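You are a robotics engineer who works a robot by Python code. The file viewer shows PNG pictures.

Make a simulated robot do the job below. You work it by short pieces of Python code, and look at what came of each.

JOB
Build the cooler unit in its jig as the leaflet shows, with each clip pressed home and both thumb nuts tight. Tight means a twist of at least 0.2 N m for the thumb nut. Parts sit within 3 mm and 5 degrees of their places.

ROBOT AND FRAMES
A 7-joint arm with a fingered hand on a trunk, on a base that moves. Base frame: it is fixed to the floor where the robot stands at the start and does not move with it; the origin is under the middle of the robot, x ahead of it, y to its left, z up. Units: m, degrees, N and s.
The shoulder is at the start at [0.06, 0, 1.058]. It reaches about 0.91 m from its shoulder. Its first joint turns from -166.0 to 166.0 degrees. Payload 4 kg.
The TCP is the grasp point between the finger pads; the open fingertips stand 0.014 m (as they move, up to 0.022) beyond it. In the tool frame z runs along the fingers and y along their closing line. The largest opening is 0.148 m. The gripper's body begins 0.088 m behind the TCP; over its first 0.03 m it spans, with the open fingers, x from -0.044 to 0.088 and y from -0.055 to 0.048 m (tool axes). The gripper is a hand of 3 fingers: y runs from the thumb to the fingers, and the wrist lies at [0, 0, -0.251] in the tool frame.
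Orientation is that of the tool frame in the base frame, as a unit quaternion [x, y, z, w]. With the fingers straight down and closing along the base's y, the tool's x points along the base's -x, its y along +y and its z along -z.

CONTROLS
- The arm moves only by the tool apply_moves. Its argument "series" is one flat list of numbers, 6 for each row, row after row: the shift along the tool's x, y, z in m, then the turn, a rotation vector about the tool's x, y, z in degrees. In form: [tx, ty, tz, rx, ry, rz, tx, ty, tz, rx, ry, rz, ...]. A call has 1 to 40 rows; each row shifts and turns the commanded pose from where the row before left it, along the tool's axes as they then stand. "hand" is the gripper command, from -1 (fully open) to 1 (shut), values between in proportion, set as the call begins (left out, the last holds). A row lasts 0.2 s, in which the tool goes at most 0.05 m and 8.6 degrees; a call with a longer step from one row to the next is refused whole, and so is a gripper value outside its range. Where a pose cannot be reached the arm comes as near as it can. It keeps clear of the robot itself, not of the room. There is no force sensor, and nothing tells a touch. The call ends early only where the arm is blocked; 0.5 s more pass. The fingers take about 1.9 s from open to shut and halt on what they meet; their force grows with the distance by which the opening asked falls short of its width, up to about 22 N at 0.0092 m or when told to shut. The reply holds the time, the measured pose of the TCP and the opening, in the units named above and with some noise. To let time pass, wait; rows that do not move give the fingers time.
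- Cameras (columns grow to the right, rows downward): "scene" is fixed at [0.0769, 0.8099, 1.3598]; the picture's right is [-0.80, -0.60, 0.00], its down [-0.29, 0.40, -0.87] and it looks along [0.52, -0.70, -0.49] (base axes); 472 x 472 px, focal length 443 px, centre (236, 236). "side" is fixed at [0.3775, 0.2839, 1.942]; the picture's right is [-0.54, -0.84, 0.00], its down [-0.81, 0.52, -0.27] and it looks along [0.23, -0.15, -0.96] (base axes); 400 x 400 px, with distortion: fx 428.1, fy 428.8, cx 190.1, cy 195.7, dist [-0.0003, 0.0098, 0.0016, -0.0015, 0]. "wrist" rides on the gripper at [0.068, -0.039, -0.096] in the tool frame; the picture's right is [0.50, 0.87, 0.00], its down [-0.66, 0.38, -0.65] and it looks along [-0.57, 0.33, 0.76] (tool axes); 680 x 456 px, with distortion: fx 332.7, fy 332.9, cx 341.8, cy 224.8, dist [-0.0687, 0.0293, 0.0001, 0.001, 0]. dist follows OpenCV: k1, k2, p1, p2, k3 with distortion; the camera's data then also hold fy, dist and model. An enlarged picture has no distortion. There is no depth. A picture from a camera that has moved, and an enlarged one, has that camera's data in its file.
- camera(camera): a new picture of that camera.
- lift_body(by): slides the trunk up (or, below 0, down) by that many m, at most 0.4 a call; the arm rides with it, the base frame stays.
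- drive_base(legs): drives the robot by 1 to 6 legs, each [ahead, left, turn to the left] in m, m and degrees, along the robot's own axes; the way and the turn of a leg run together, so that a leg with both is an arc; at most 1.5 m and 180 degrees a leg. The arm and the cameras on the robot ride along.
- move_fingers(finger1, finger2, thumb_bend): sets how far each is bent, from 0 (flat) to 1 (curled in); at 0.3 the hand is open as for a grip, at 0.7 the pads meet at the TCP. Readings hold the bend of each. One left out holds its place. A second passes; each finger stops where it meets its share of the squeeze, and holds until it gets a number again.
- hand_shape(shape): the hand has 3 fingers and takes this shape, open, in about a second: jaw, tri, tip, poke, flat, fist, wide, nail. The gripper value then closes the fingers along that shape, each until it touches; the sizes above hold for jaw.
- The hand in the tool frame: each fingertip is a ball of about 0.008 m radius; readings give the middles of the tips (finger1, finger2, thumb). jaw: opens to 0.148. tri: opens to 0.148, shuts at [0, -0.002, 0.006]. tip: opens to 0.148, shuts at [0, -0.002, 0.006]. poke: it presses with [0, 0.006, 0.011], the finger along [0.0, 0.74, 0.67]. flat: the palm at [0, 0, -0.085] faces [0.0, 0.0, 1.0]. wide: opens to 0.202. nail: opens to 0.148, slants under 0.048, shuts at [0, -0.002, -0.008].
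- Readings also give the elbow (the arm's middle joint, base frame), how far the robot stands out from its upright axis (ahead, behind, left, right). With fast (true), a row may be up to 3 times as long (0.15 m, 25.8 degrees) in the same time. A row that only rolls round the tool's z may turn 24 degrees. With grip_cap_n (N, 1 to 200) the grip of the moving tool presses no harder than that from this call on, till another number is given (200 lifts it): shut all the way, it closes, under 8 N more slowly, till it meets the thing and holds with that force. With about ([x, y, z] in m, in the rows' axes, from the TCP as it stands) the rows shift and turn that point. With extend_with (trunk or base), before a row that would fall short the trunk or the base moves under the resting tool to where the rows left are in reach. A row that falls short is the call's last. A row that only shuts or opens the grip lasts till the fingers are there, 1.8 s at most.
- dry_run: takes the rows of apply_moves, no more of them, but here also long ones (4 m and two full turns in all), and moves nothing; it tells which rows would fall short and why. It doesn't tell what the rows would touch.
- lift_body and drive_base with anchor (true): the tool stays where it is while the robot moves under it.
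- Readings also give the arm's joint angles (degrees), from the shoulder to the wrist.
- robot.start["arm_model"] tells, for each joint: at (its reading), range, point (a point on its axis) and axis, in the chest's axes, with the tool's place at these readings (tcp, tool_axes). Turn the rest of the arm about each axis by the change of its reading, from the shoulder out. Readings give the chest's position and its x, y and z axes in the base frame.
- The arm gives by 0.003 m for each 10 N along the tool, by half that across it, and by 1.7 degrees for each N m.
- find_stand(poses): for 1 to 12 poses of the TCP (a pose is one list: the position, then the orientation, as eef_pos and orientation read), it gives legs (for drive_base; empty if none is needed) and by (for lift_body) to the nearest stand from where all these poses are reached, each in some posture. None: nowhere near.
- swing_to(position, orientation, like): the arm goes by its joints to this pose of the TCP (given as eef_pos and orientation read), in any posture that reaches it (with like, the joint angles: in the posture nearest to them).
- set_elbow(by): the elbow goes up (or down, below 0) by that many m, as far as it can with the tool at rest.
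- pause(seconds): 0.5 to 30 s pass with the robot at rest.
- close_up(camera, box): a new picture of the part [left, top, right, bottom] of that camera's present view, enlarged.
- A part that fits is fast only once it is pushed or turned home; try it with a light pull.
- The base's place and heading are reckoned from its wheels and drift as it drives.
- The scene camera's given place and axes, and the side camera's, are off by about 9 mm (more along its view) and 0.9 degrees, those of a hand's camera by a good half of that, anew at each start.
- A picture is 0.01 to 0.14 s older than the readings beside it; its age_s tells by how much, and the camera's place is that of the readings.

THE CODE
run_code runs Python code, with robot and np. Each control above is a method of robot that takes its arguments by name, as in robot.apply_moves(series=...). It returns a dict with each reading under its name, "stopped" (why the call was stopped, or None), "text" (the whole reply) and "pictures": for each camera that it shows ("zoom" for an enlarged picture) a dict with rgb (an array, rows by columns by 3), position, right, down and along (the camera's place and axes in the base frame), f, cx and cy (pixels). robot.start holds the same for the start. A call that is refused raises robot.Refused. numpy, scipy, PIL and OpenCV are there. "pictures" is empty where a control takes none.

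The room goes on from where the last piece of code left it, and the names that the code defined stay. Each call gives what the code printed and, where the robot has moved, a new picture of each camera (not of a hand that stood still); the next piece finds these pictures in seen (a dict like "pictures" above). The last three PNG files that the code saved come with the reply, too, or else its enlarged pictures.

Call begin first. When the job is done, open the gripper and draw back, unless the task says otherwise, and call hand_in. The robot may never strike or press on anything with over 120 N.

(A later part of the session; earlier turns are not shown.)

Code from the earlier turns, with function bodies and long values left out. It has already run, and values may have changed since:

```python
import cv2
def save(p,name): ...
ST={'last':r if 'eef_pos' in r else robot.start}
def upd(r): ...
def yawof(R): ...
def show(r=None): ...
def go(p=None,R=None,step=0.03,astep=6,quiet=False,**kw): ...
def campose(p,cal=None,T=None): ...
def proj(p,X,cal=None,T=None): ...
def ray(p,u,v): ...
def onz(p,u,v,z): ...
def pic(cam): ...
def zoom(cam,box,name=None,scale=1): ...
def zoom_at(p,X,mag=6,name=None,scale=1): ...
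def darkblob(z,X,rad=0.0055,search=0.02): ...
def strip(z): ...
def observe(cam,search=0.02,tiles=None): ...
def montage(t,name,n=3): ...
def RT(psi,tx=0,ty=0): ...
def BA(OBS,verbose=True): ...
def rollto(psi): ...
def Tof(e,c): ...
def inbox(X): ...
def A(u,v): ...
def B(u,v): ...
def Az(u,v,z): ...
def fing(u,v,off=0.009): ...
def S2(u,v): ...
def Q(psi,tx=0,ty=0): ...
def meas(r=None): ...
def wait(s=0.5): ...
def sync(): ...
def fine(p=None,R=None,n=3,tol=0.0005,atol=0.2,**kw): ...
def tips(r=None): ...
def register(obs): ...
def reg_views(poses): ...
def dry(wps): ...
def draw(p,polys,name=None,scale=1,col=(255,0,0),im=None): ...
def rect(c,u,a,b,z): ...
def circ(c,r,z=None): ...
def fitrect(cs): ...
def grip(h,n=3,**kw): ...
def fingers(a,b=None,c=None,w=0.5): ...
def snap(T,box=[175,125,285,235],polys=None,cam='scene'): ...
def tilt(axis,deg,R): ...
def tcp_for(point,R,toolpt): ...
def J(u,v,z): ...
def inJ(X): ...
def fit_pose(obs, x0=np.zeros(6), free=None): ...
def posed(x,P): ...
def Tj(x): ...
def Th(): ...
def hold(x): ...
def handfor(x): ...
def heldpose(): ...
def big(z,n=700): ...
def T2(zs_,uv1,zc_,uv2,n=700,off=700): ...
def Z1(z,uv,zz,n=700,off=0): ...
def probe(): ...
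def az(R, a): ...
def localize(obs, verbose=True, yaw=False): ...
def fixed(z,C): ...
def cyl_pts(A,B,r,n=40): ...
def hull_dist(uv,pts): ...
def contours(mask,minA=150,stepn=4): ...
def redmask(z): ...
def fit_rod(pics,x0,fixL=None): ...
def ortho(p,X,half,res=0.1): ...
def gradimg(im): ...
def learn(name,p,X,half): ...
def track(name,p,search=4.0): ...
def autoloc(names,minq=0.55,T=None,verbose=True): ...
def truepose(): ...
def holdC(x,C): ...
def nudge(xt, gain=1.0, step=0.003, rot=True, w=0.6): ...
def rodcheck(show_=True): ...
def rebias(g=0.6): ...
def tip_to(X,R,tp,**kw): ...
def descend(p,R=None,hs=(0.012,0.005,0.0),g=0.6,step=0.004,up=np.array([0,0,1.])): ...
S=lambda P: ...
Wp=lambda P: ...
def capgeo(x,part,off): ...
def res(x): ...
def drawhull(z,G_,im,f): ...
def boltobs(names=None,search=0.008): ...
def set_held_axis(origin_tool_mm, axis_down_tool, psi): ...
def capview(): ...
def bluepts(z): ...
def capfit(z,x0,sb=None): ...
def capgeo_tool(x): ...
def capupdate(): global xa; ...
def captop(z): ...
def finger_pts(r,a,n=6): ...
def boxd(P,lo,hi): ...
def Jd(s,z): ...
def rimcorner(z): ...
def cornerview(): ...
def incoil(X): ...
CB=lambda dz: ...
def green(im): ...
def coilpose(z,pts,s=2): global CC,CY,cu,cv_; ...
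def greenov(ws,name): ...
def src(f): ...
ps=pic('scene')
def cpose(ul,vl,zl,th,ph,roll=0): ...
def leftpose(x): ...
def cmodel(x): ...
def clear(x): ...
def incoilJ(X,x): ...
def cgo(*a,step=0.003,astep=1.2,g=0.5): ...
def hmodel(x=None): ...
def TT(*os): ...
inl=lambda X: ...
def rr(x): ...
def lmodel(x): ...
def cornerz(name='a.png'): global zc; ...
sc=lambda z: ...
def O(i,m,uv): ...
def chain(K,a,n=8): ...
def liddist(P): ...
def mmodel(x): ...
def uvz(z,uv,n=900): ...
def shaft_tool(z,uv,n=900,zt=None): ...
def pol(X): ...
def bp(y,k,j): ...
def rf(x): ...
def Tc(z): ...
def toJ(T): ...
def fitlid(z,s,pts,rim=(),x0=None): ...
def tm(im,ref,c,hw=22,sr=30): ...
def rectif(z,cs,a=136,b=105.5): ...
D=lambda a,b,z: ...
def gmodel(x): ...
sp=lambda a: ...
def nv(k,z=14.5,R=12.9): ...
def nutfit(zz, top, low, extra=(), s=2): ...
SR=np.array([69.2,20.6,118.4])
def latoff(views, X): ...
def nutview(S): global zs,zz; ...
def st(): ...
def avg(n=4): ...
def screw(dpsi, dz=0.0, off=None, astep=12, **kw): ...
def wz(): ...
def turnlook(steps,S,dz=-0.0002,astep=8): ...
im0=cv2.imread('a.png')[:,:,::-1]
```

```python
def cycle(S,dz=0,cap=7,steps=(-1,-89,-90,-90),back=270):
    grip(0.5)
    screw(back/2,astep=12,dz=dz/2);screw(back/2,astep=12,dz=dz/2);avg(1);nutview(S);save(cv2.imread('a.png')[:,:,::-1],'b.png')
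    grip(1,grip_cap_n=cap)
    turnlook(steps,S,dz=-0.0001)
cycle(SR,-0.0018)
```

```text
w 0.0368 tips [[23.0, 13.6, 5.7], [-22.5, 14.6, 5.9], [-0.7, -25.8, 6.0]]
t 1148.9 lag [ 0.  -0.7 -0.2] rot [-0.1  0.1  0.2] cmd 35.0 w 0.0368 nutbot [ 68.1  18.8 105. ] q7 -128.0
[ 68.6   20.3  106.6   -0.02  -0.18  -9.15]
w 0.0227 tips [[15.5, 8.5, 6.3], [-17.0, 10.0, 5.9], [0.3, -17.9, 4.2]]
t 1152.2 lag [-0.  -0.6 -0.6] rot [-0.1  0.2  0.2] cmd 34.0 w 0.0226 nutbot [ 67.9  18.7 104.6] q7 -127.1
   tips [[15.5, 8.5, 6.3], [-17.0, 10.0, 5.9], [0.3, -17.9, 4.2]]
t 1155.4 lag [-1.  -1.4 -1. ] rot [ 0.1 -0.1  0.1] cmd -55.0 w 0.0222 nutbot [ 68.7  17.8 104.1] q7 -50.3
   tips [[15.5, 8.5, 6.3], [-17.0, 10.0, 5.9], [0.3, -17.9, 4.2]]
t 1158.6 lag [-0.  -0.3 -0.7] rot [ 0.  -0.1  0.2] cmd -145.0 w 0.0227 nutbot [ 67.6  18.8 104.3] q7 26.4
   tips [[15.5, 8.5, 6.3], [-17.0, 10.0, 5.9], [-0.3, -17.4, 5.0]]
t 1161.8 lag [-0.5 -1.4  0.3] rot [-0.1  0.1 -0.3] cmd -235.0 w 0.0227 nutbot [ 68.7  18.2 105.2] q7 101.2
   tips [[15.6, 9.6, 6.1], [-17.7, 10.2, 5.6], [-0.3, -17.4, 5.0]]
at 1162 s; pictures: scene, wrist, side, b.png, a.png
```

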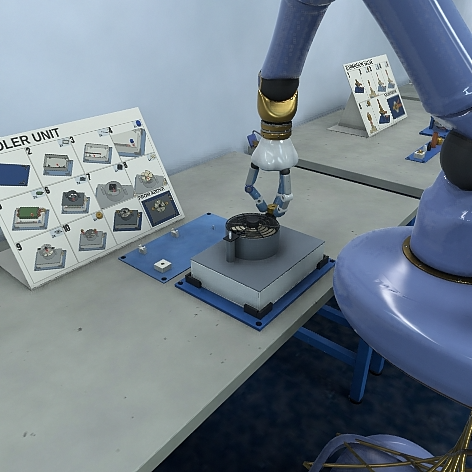

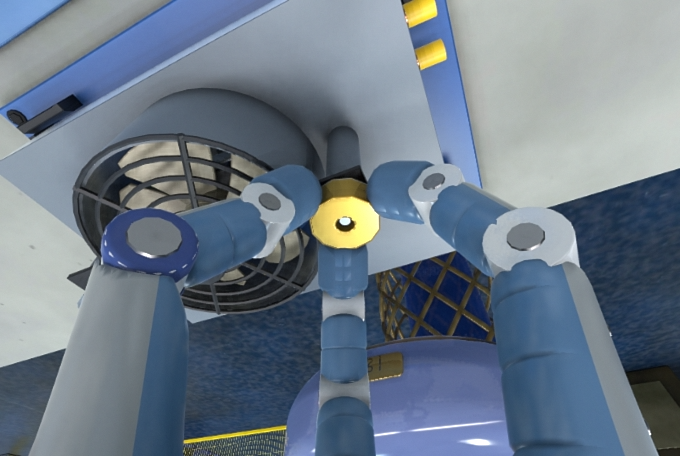

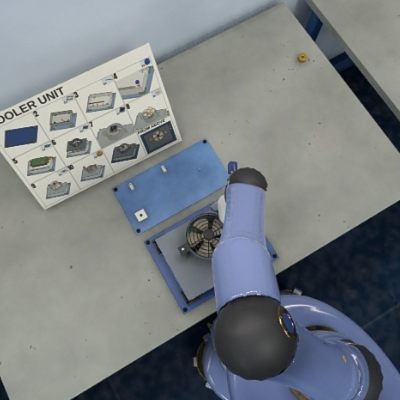

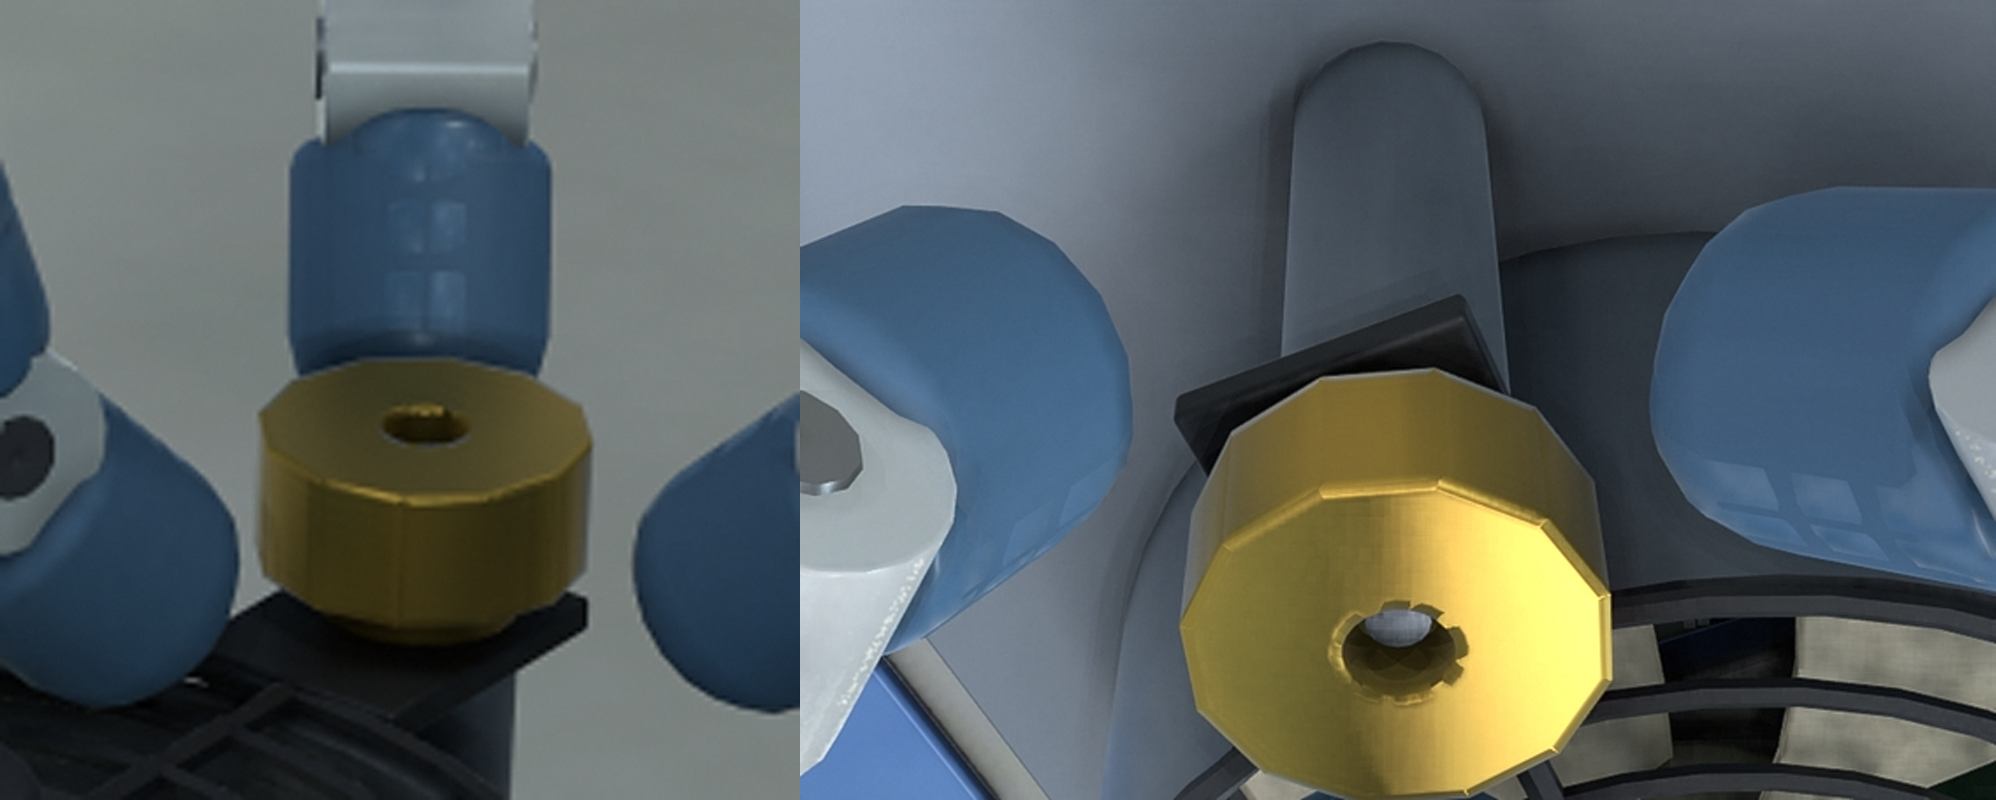

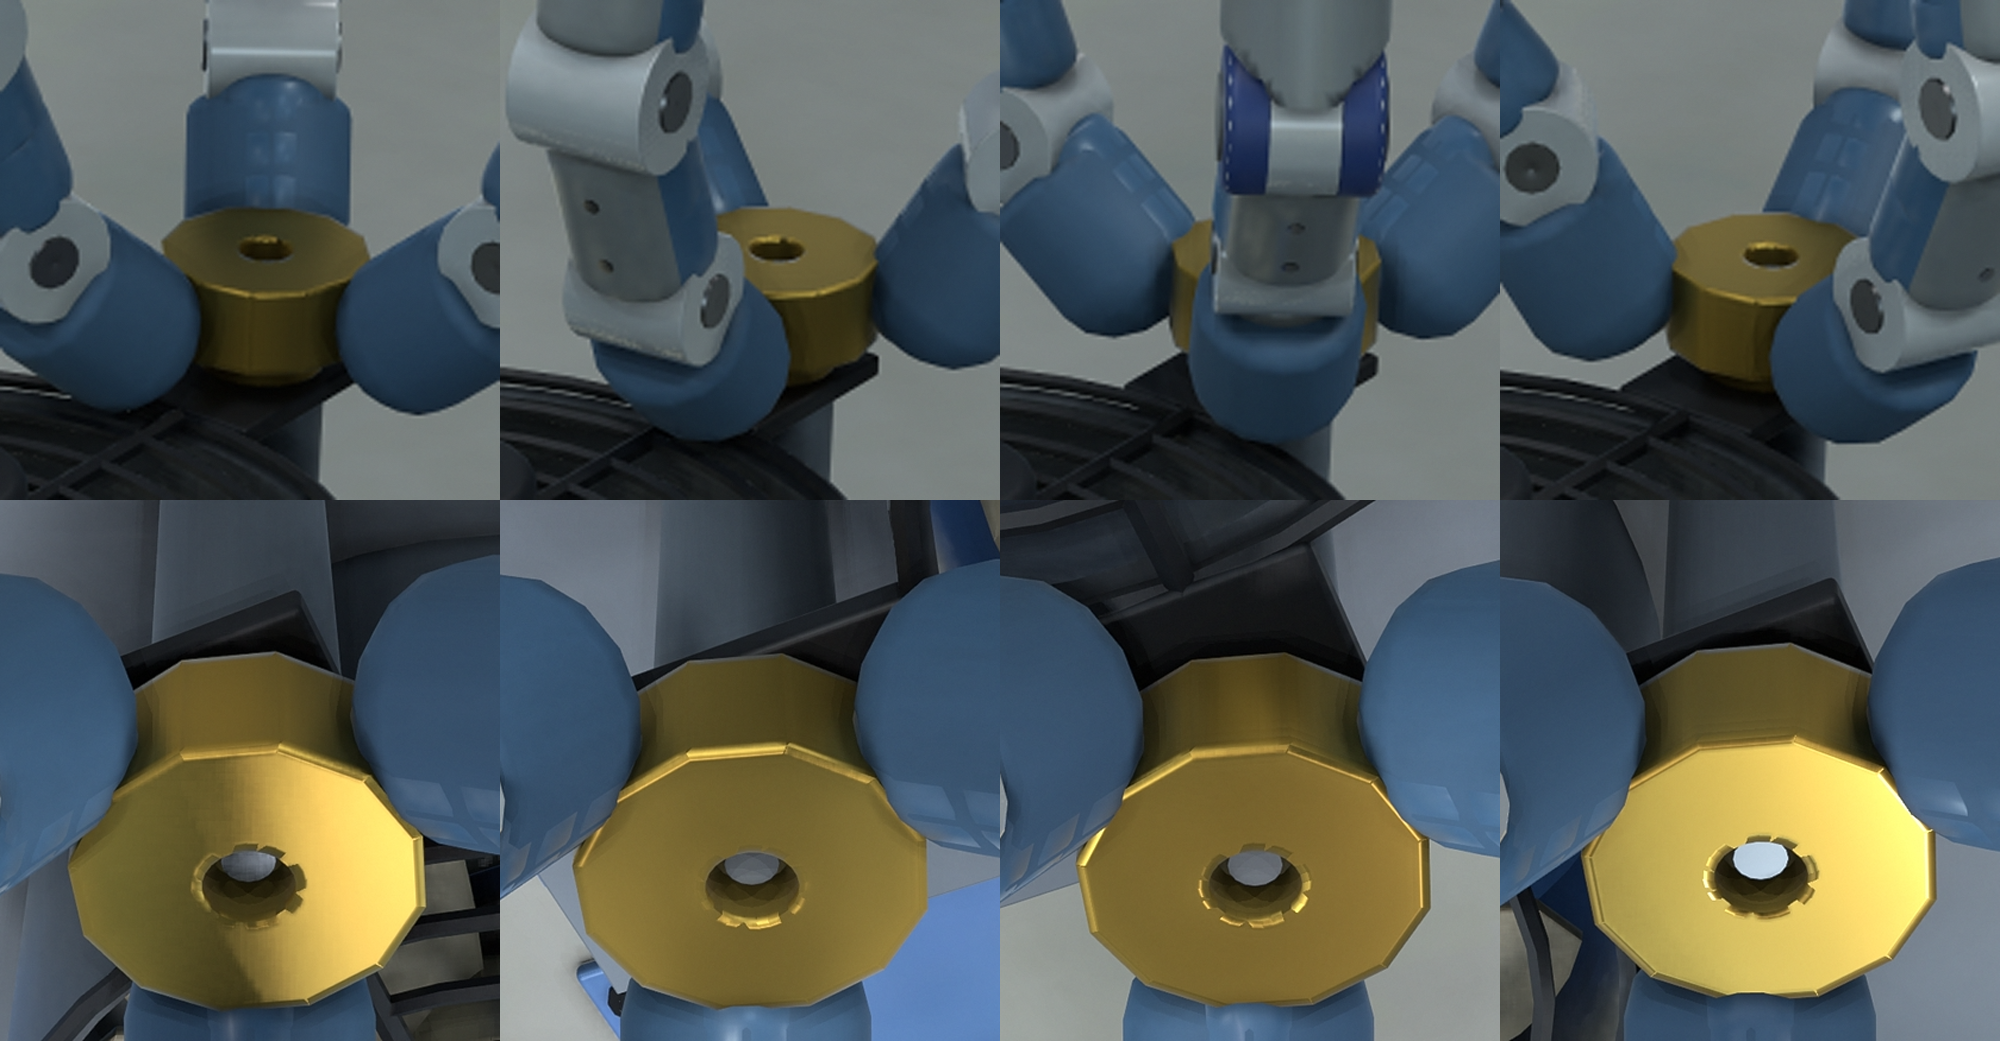

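```python
cycle(SR,0.0004,steps=(-50,-70,-80,-70))
```

```text
w 0.0381 tips [[23.0, 14.8, 5.2], [-22.0, 13.8, 7.0], [-0.1, -25.9, 4.9]]
t 1170.1 lag [ 0.4 -1.6 -1.4] rot [-0.4  0.  -0.2] cmd 35.0 w 0.0381 nutbot [ 69.   19.2 103.9] q7 -128.0
[ 70.6   18.4  105.8    0.09  -0.39  -9.45]
w 0.0225 tips [[16.1, 9.0, 6.1], [-17.2, 10.1, 5.9], [-0.1, -17.1, 4.9]]
t 1174.6 lag [-0.  -1.6 -1.3] rot [ 0.   0.1 -0.1] cmd -15.0 w 0.0222 nutbot [ 68.9  18.7 104. ] q7 -84.2
   tips [[16.1, 10.2, 6.4], [-17.2, 10.1, 5.9], [0.1, -17.3, 4.8]]
t 1177.3 lag [-0.5 -1.6 -0.6] rot [ 0.   0.  -0.1] cmd -85.0 w 0.0229 nutbot [ 68.9  18.3 104.6] q7 -24.5
   tips [[16.4, 8.8, 5.9], [-16.2, 10.4, 5.8], [0.3, -16.3, 5.0]]
t 1180.1 lag [ 0.2 -0.9  0.2] rot [-0.   0.2  0.1] cmd -165.0 w 0.0214 nutbot [ 68.1  18.9 105.3] q7 44.9
   tips [[15.5, 7.9, 6.0], [-15.4, 11.8, 5.8], [0.3, -16.3, 5.0]]
t 1182.8 lag [ 0.5 -1.4  1.3] rot [-0.3  0.   0.1] cmd -235.0 w 0.0208 nutbot [ 68.7  19.3 106.3] q7 102.1
   tips [[17.5, 7.4, 6.2], [-16.6, 9.9, 6.2], [0.3, -16.3, 5.0]]
at 1183 s; pictures: scene, wrist, side, b.png, a.png
```

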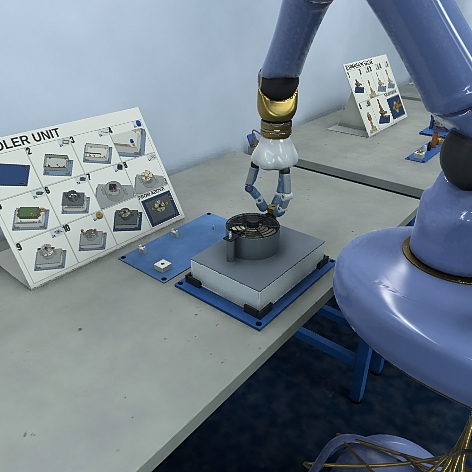

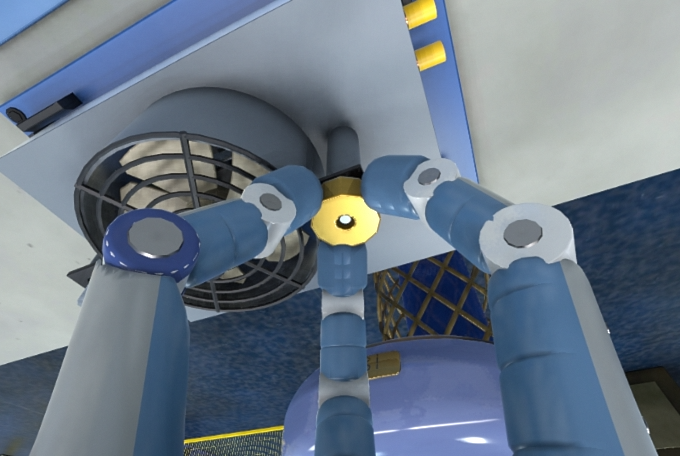

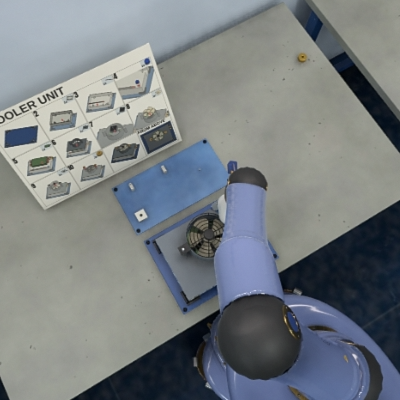

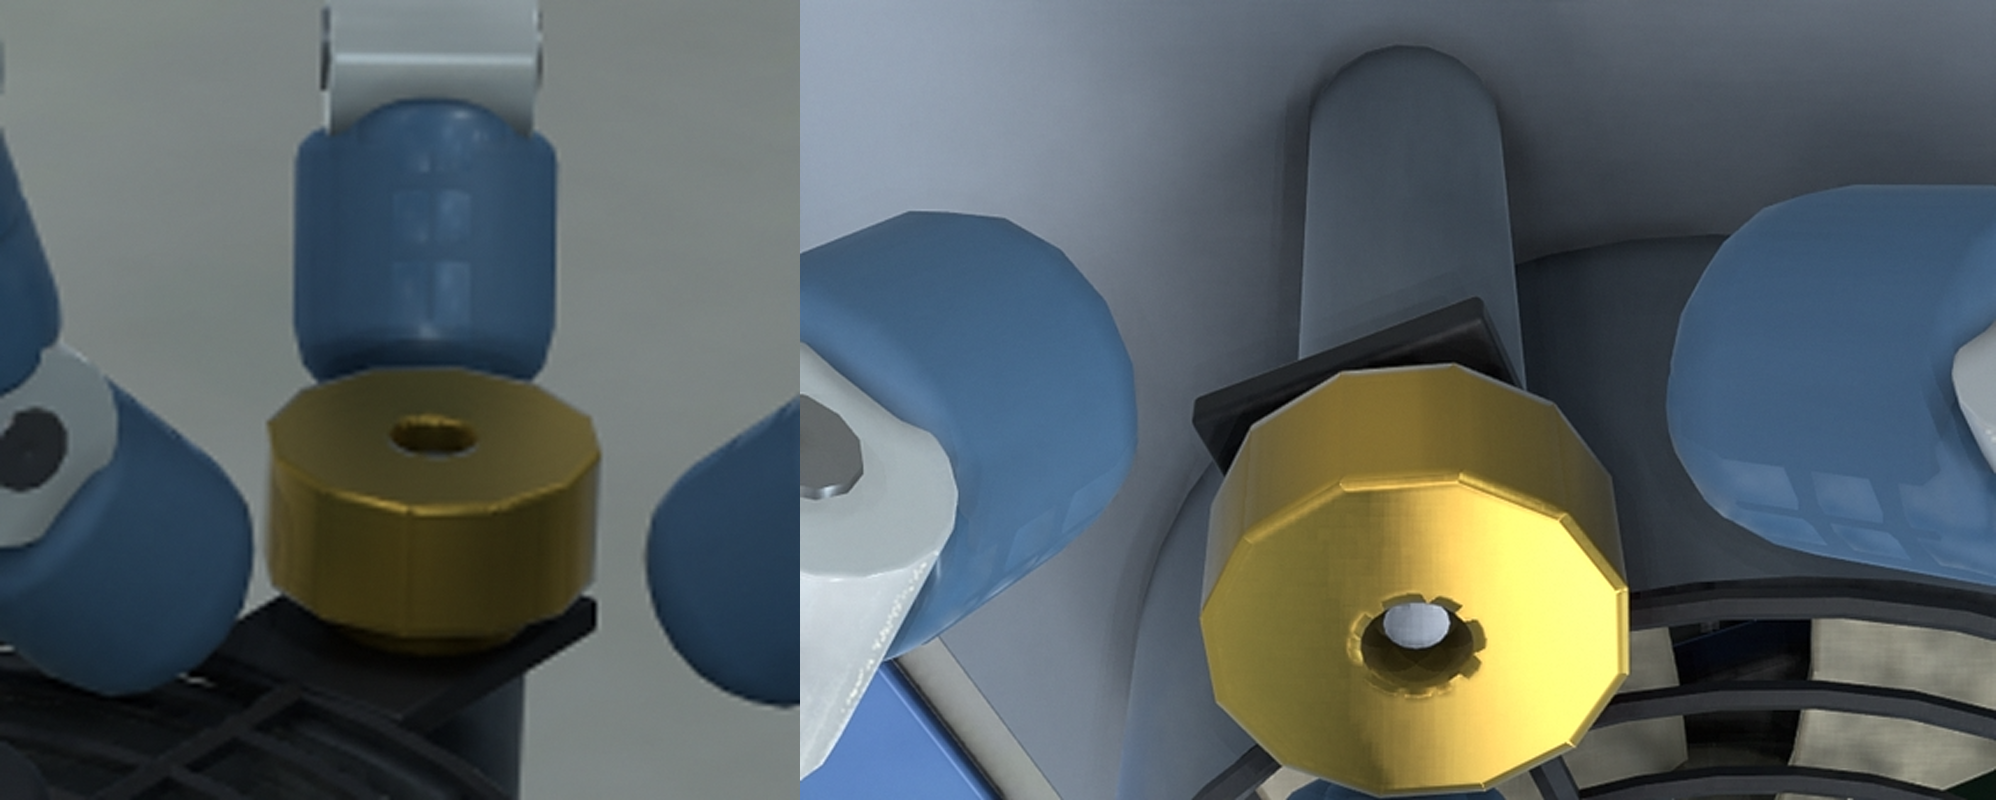

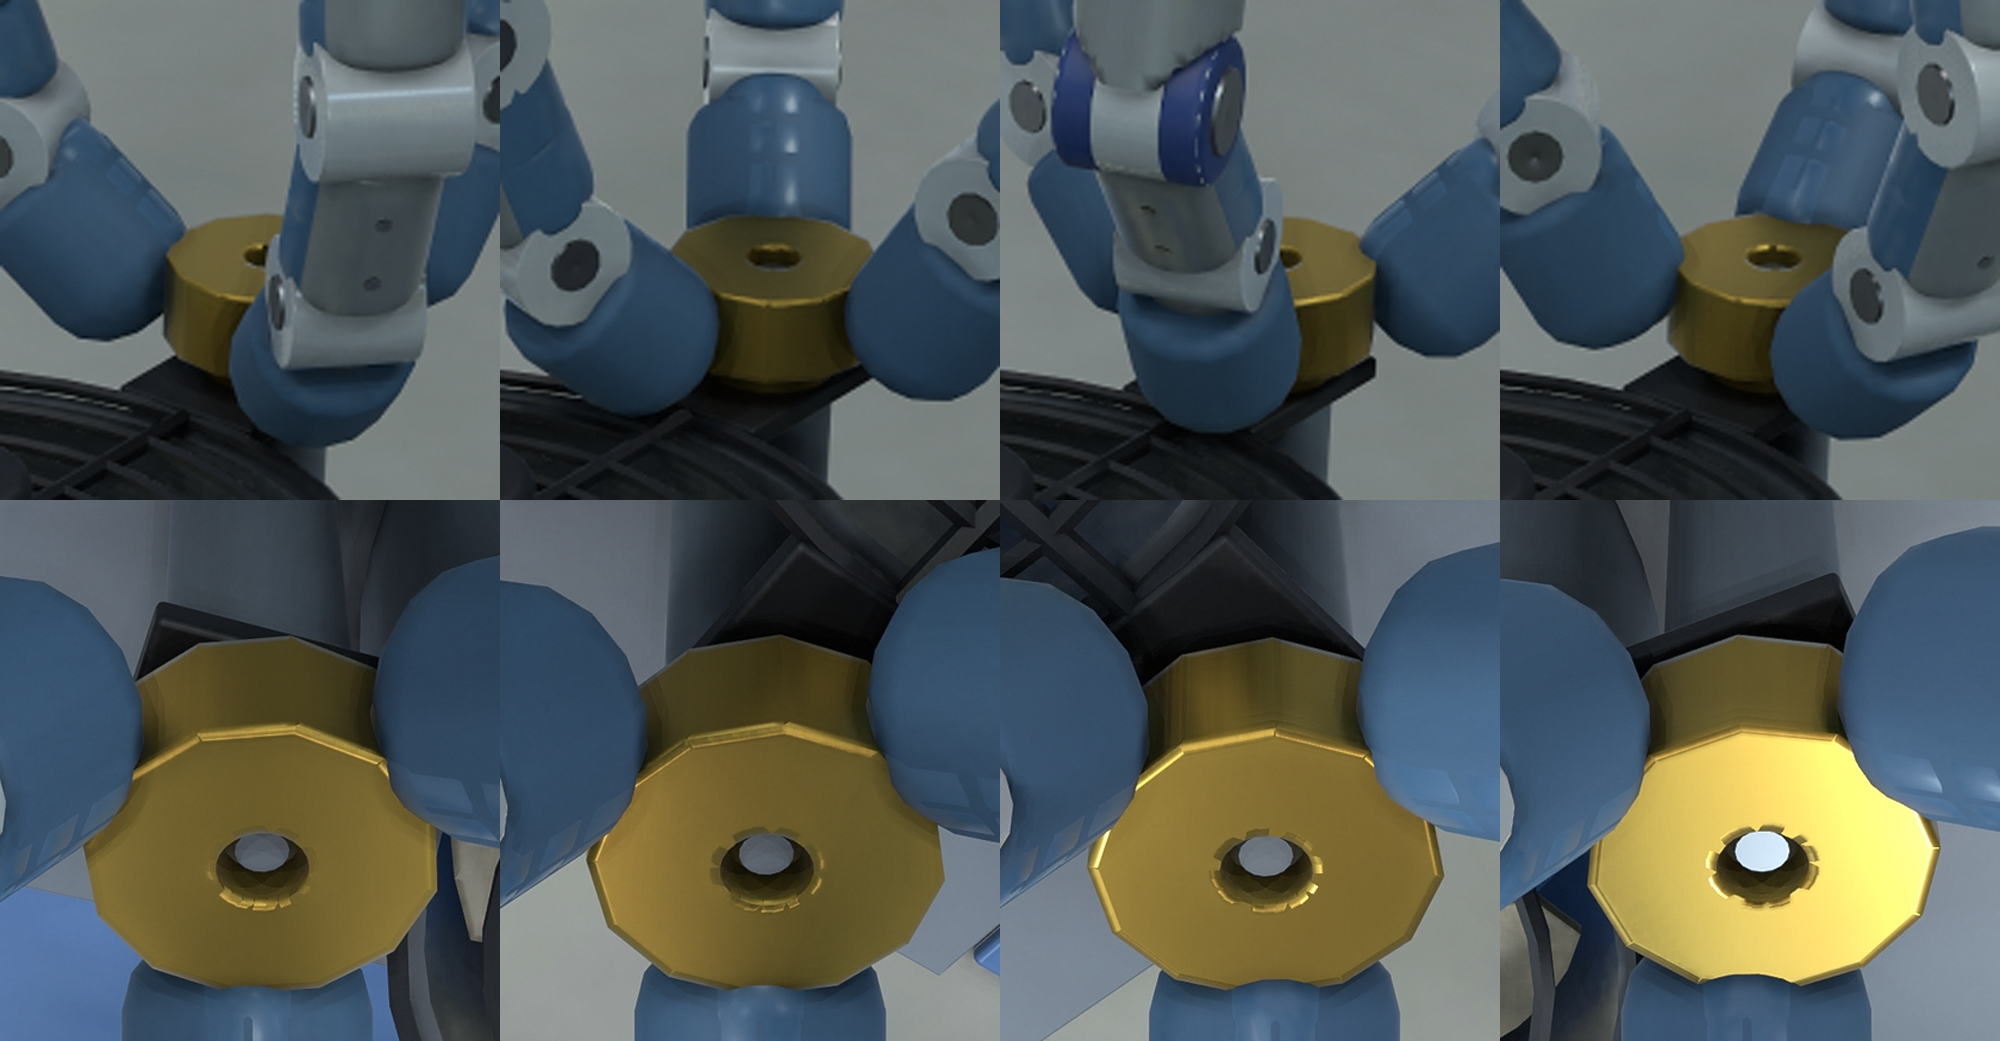

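```python
cycle(SR,-0.0004,cap=12,steps=(-1,-10,-10,-10))
```

```text
w 0.0366 tips [[22.6, 13.4, 5.8], [-22.6, 13.8, 7.6], [-0.6, -25.9, 5.4]]
t 1191.3 lag [-1.  -1.   2.3] rot [-0.   0.1 -0.2] cmd 35.0 w 0.0364 nutbot [ 68.4  17.8 106.9] q7 -128.7
[ 68.8   19.   106.2   -0.06  -0.1   -9.4 ]
w 0.0218 tips [[15.6, 10.2, 5.8], [-15.7, 8.9, 6.4], [-0.4, -17.4, 4.2]]
t 1194.6 lag [-1.1 -0.6  1.8] rot [-0.1 -0.  -0.2] cmd 34.0 w 0.0214 nutbot [ 68.   17.6 106.4] q7 -127.7
   tips [[16.4, 8.3, 5.7], [-14.2, 10.0, 6.0], [-0.4, -17.4, 4.2]]
t 1196.0 lag [-0.8 -0.7  1.7] rot [0.1 0.1 0.1] cmd 24.0 w 0.0212 nutbot [ 67.9  17.9 106.3] q7 -119.3
   tips [[17.4, 7.4, 5.4], [-14.6, 9.6, 6.0], [-0.4, -17.4, 4.2]]
t 1197.2 lag [-0.4 -1.1  0.4] rot [0.1 0.  0.3] cmd 14.0 w 0.021 nutbot [ 68.4  18.3 105. ] q7 -110.7
   tips [[17.3, 8.6, 6.1], [-15.2, 10.7, 5.5], [-0.4, -17.4, 4.2]]
t 1198.5 lag [-0.7 -1.1  0.2] rot [ 0.2 -0.1  0.4] cmd 4.0 w 0.0211 nutbot [ 68.4  18.1 104.8] q7 -102.2
   tips [[14.8, 10.1, 5.4], [-15.3, 9.6, 6.0], [-0.4, -17.4, 4.2]]
at 1198 s; pictures: scene, wrist, side, b.png, a.png
```

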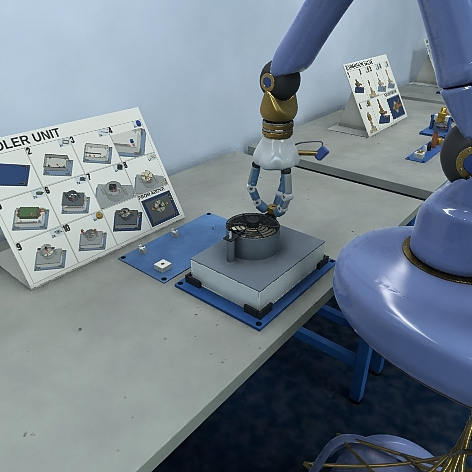

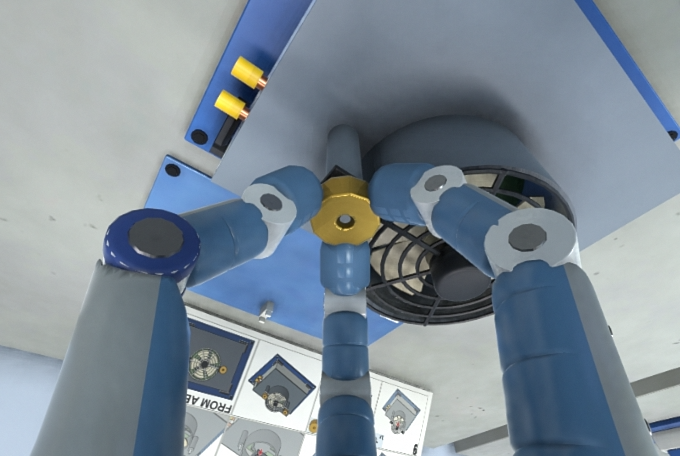

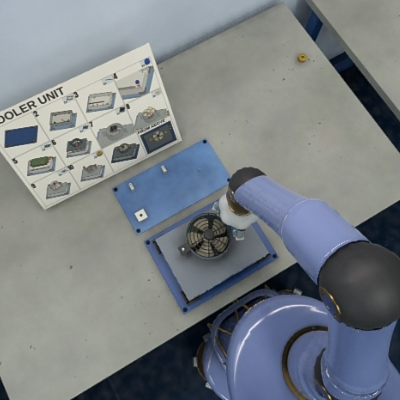

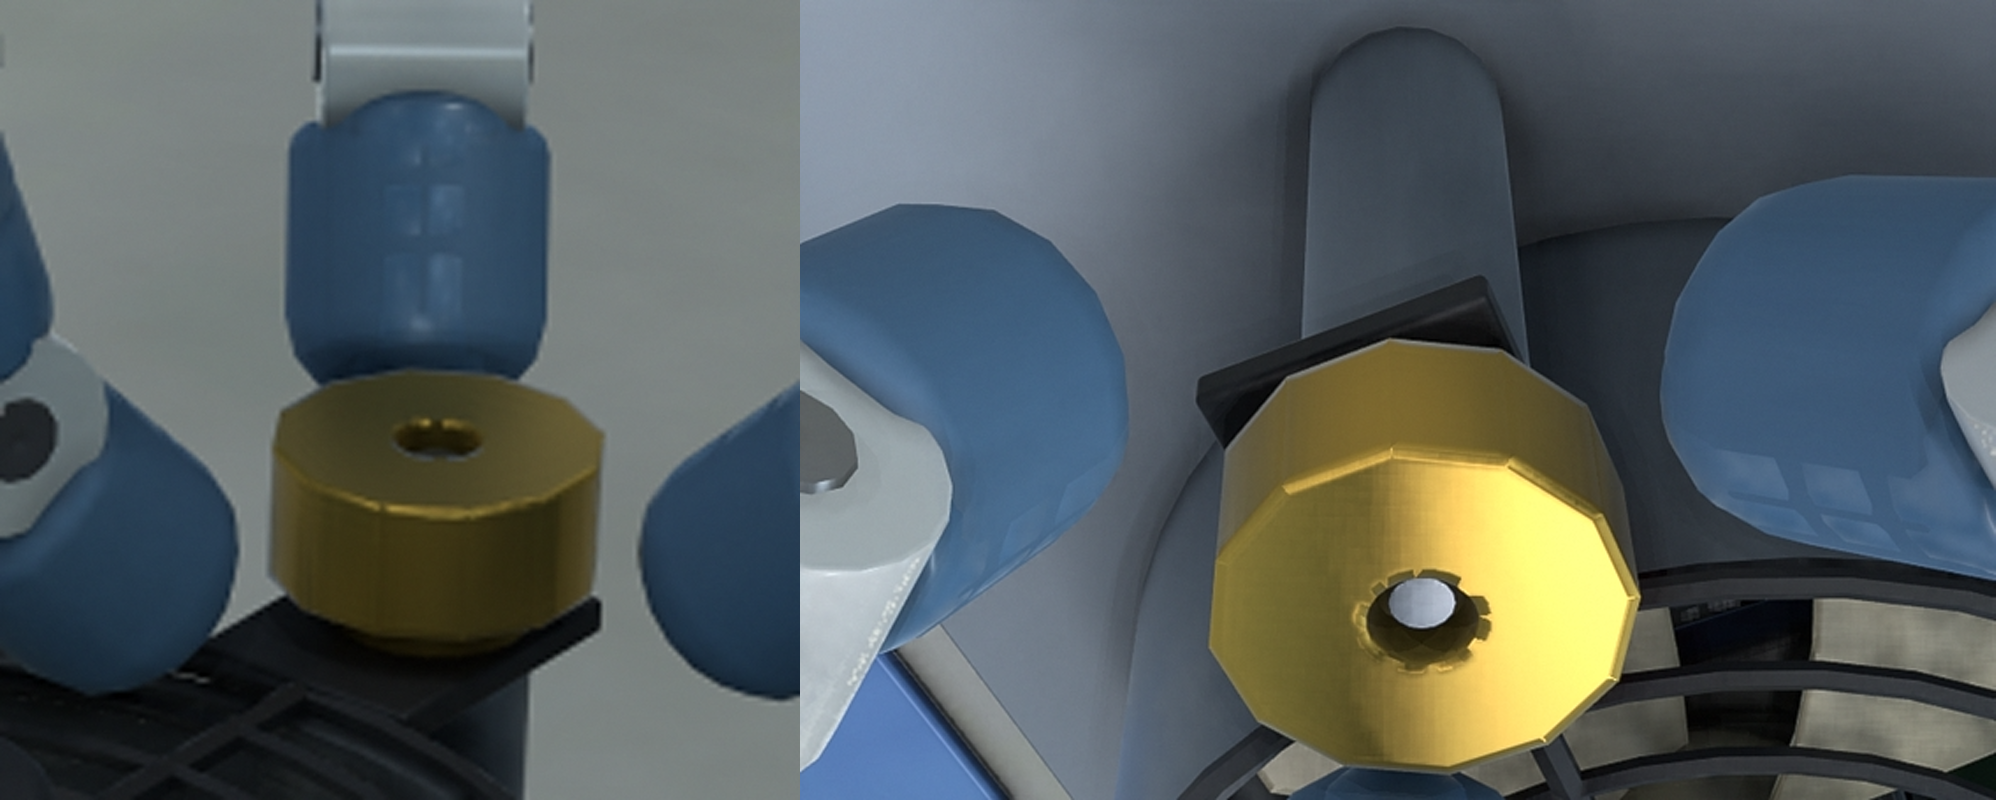

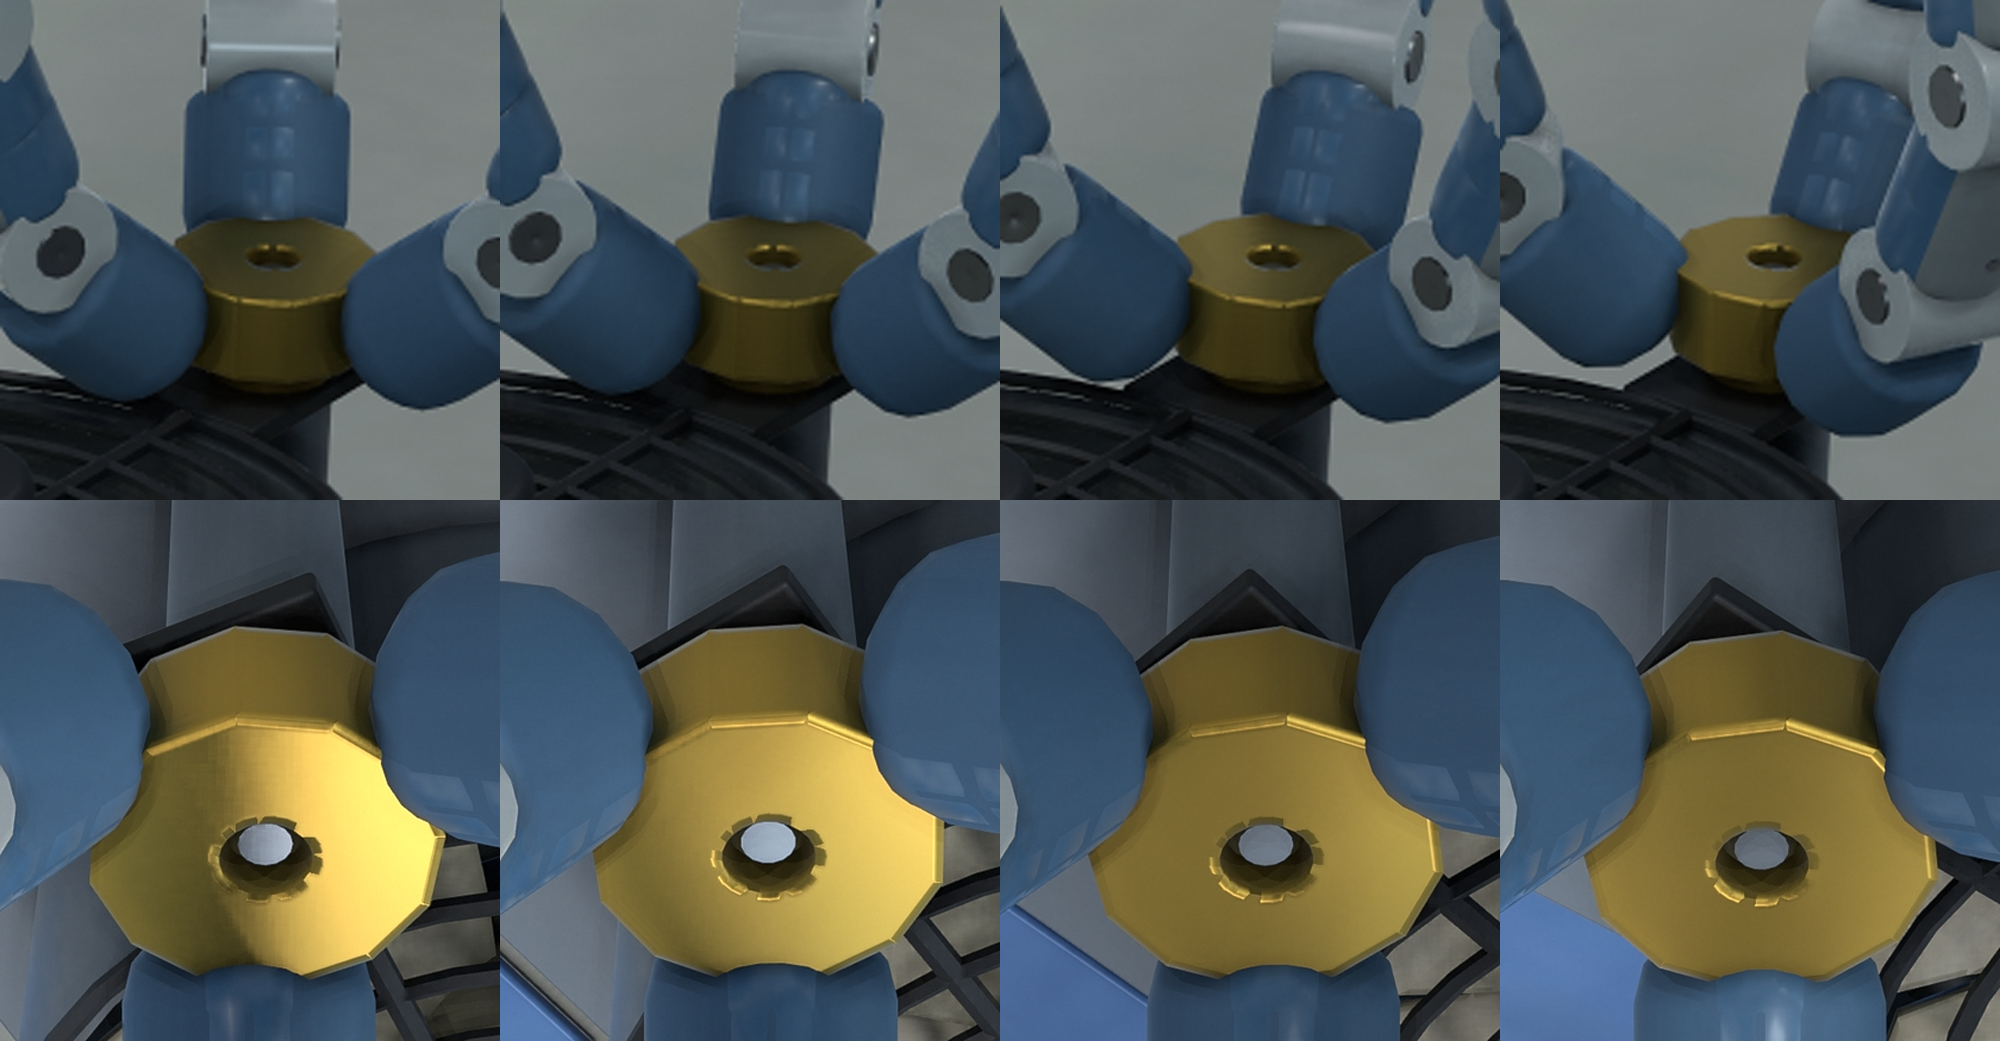

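```python
turnlook((-10,-10,-10,-10),SR,dz=0,astep=4)
```

```text
t 1199.9 lag [ 0.8 -1.3  1.3] rot [0.  0.1 0.6] cmd -6.0 w 0.0209 nutbot [ 68.5  19.5 105.9] q7 -93.2
   tips [[15.8, 10.5, 6.9], [-15.3, 9.6, 6.0], [-0.4, -17.4, 4.2]]
t 1201.4 lag [ 0.9 -1.4  1.3] rot [-0.1 -0.1  0.4] cmd -16.0 w 0.0213 nutbot [ 68.7  19.7 105.9] q7 -83.8
   tips [[15.8, 10.5, 6.9], [-15.3, 9.6, 6.0], [-0.4, -17.4, 4.2]]
t 1203.0 lag [ 1.7 -1.3  1.3] rot [-0.2 -0.4  0.1] cmd -26.0 w 0.0215 nutbot [ 68.6  20.6 105.9] q7 -74.5
   tips [[13.7, 12.2, 6.0], [-17.0, 5.0, 5.0], [0.2, -18.0, 5.1]]
t 1204.3 lag [ 1.7 -1.7  1.4] rot [-0.2  0.1  0. ] cmd -36.0 w 0.0211 nutbot [ 69.   20.5 106. ] q7 -65.6
   tips [[15.7, 10.3, 5.2], [-15.0, 8.1, 5.9], [0.1, -16.3, 4.0]]
at 1204 s; pictures: scene, wrist, side, a.png
```

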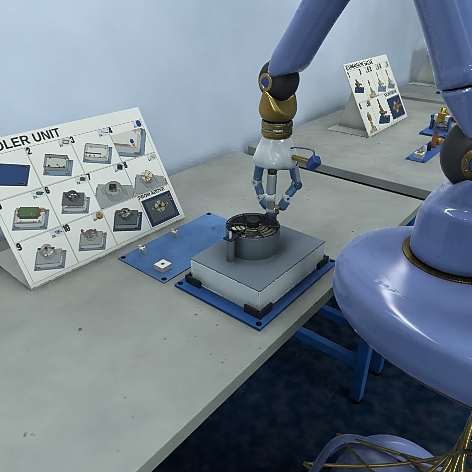

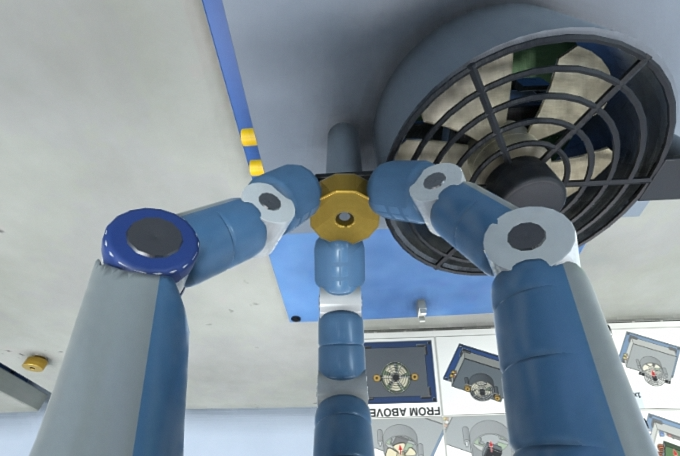

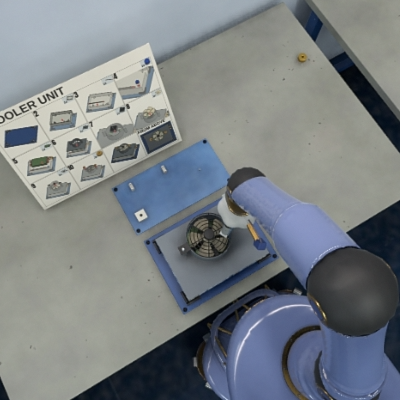

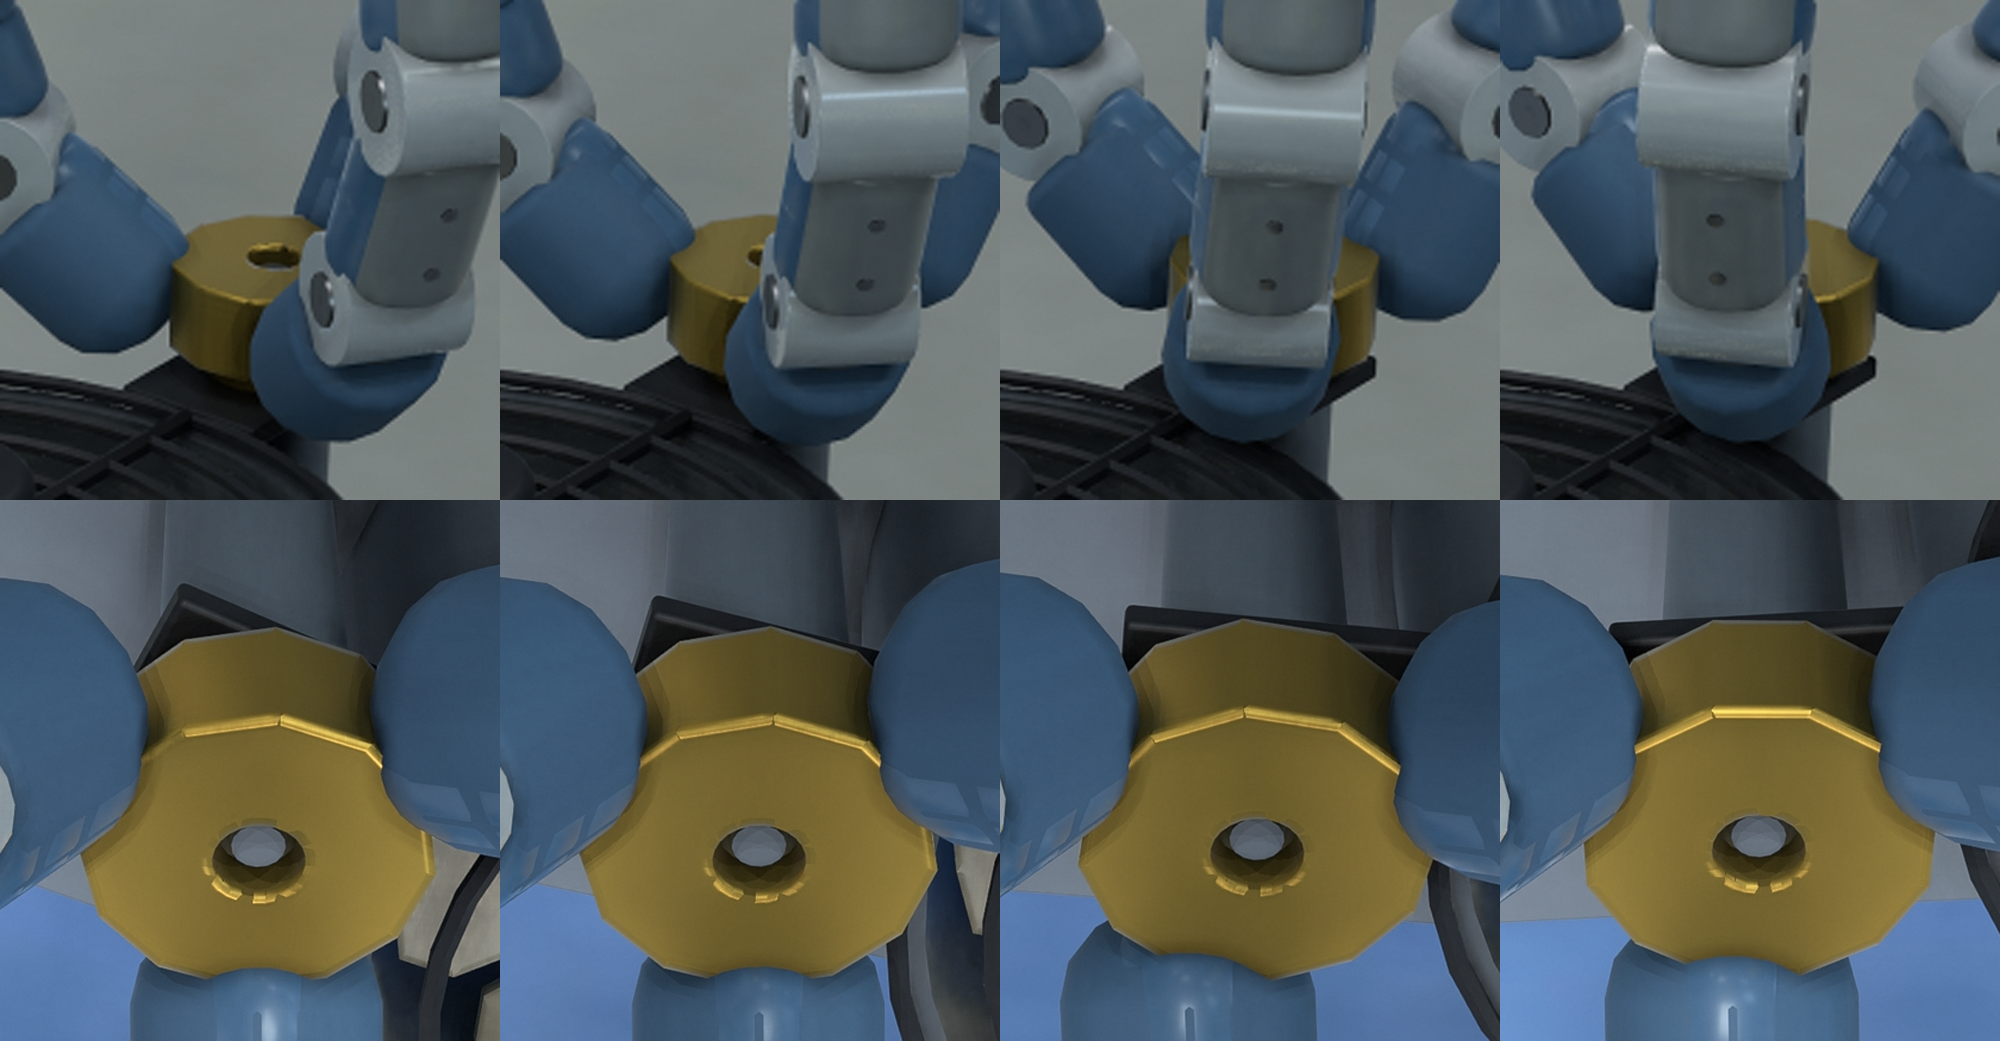

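```python
cycle(SR,-0.0012,cap=200,steps=(-1,-10,-10,-10),back=71)
```

```text
w 0.0378 tips [[23.5, 13.0, 6.0], [-23.8, 13.3, 5.5], [-0.3, -25.9, 4.8]]
t 1209.1 lag [-0.3 -1.6  1.1] rot [-0.2  0.2 -0.1] cmd 35.0 w 0.0378 nutbot [ 69.   18.5 104.5] q7 -128.3
[ 69.5   19.7  105.7   -0.15  -0.3   -9.47]
w 0.0205 tips [[16.3, 8.2, 5.8], [-16.3, 7.7, 4.6], [0.3, -15.8, 4.6]]
t 1212.9 lag [ 0.7 -2.  -0.9] rot [-0.1  0.4  0.1] cmd 34.0 w 0.0204 nutbot [ 69.3  19.3 102.5] q7 -127.8
   tips [[15.3, 9.0, 5.8], [-17.0, 8.6, 5.2], [0.3, -15.8, 4.6]]
t 1214.3 lag [ 1.1 -1.9 -0.9] rot [0. 0. 0.] cmd 24.0 w 0.0208 nutbot [ 69.1  19.9 102.5] q7 -119.1
   tips [[15.6, 8.4, 5.8], [-14.6, 11.4, 4.7], [0.3, -15.8, 4.6]]
t 1215.8 lag [-1.1 -2.7  1.3] rot [-0.   0.1  0.5] cmd 14.0 w 0.0207 nutbot [ 70.   17.7 104.7] q7 -110.5
   tips [[15.9, 7.3, 6.0], [-13.4, 12.7, 4.8], [0.3, -15.8, 4.6]]
t 1217.0 lag [-1.3 -2.4  1.4] rot [0.1 0.3 0.6] cmd 4.0 w 0.0208 nutbot [ 69.7  17.4 104.8] q7 -101.9
   tips [[13.9, 9.8, 5.9], [-15.3, 10.5, 5.3], [0.3, -15.8, 4.6]]
at 1217 s; pictures: scene, wrist, side, b.png, a.png
```

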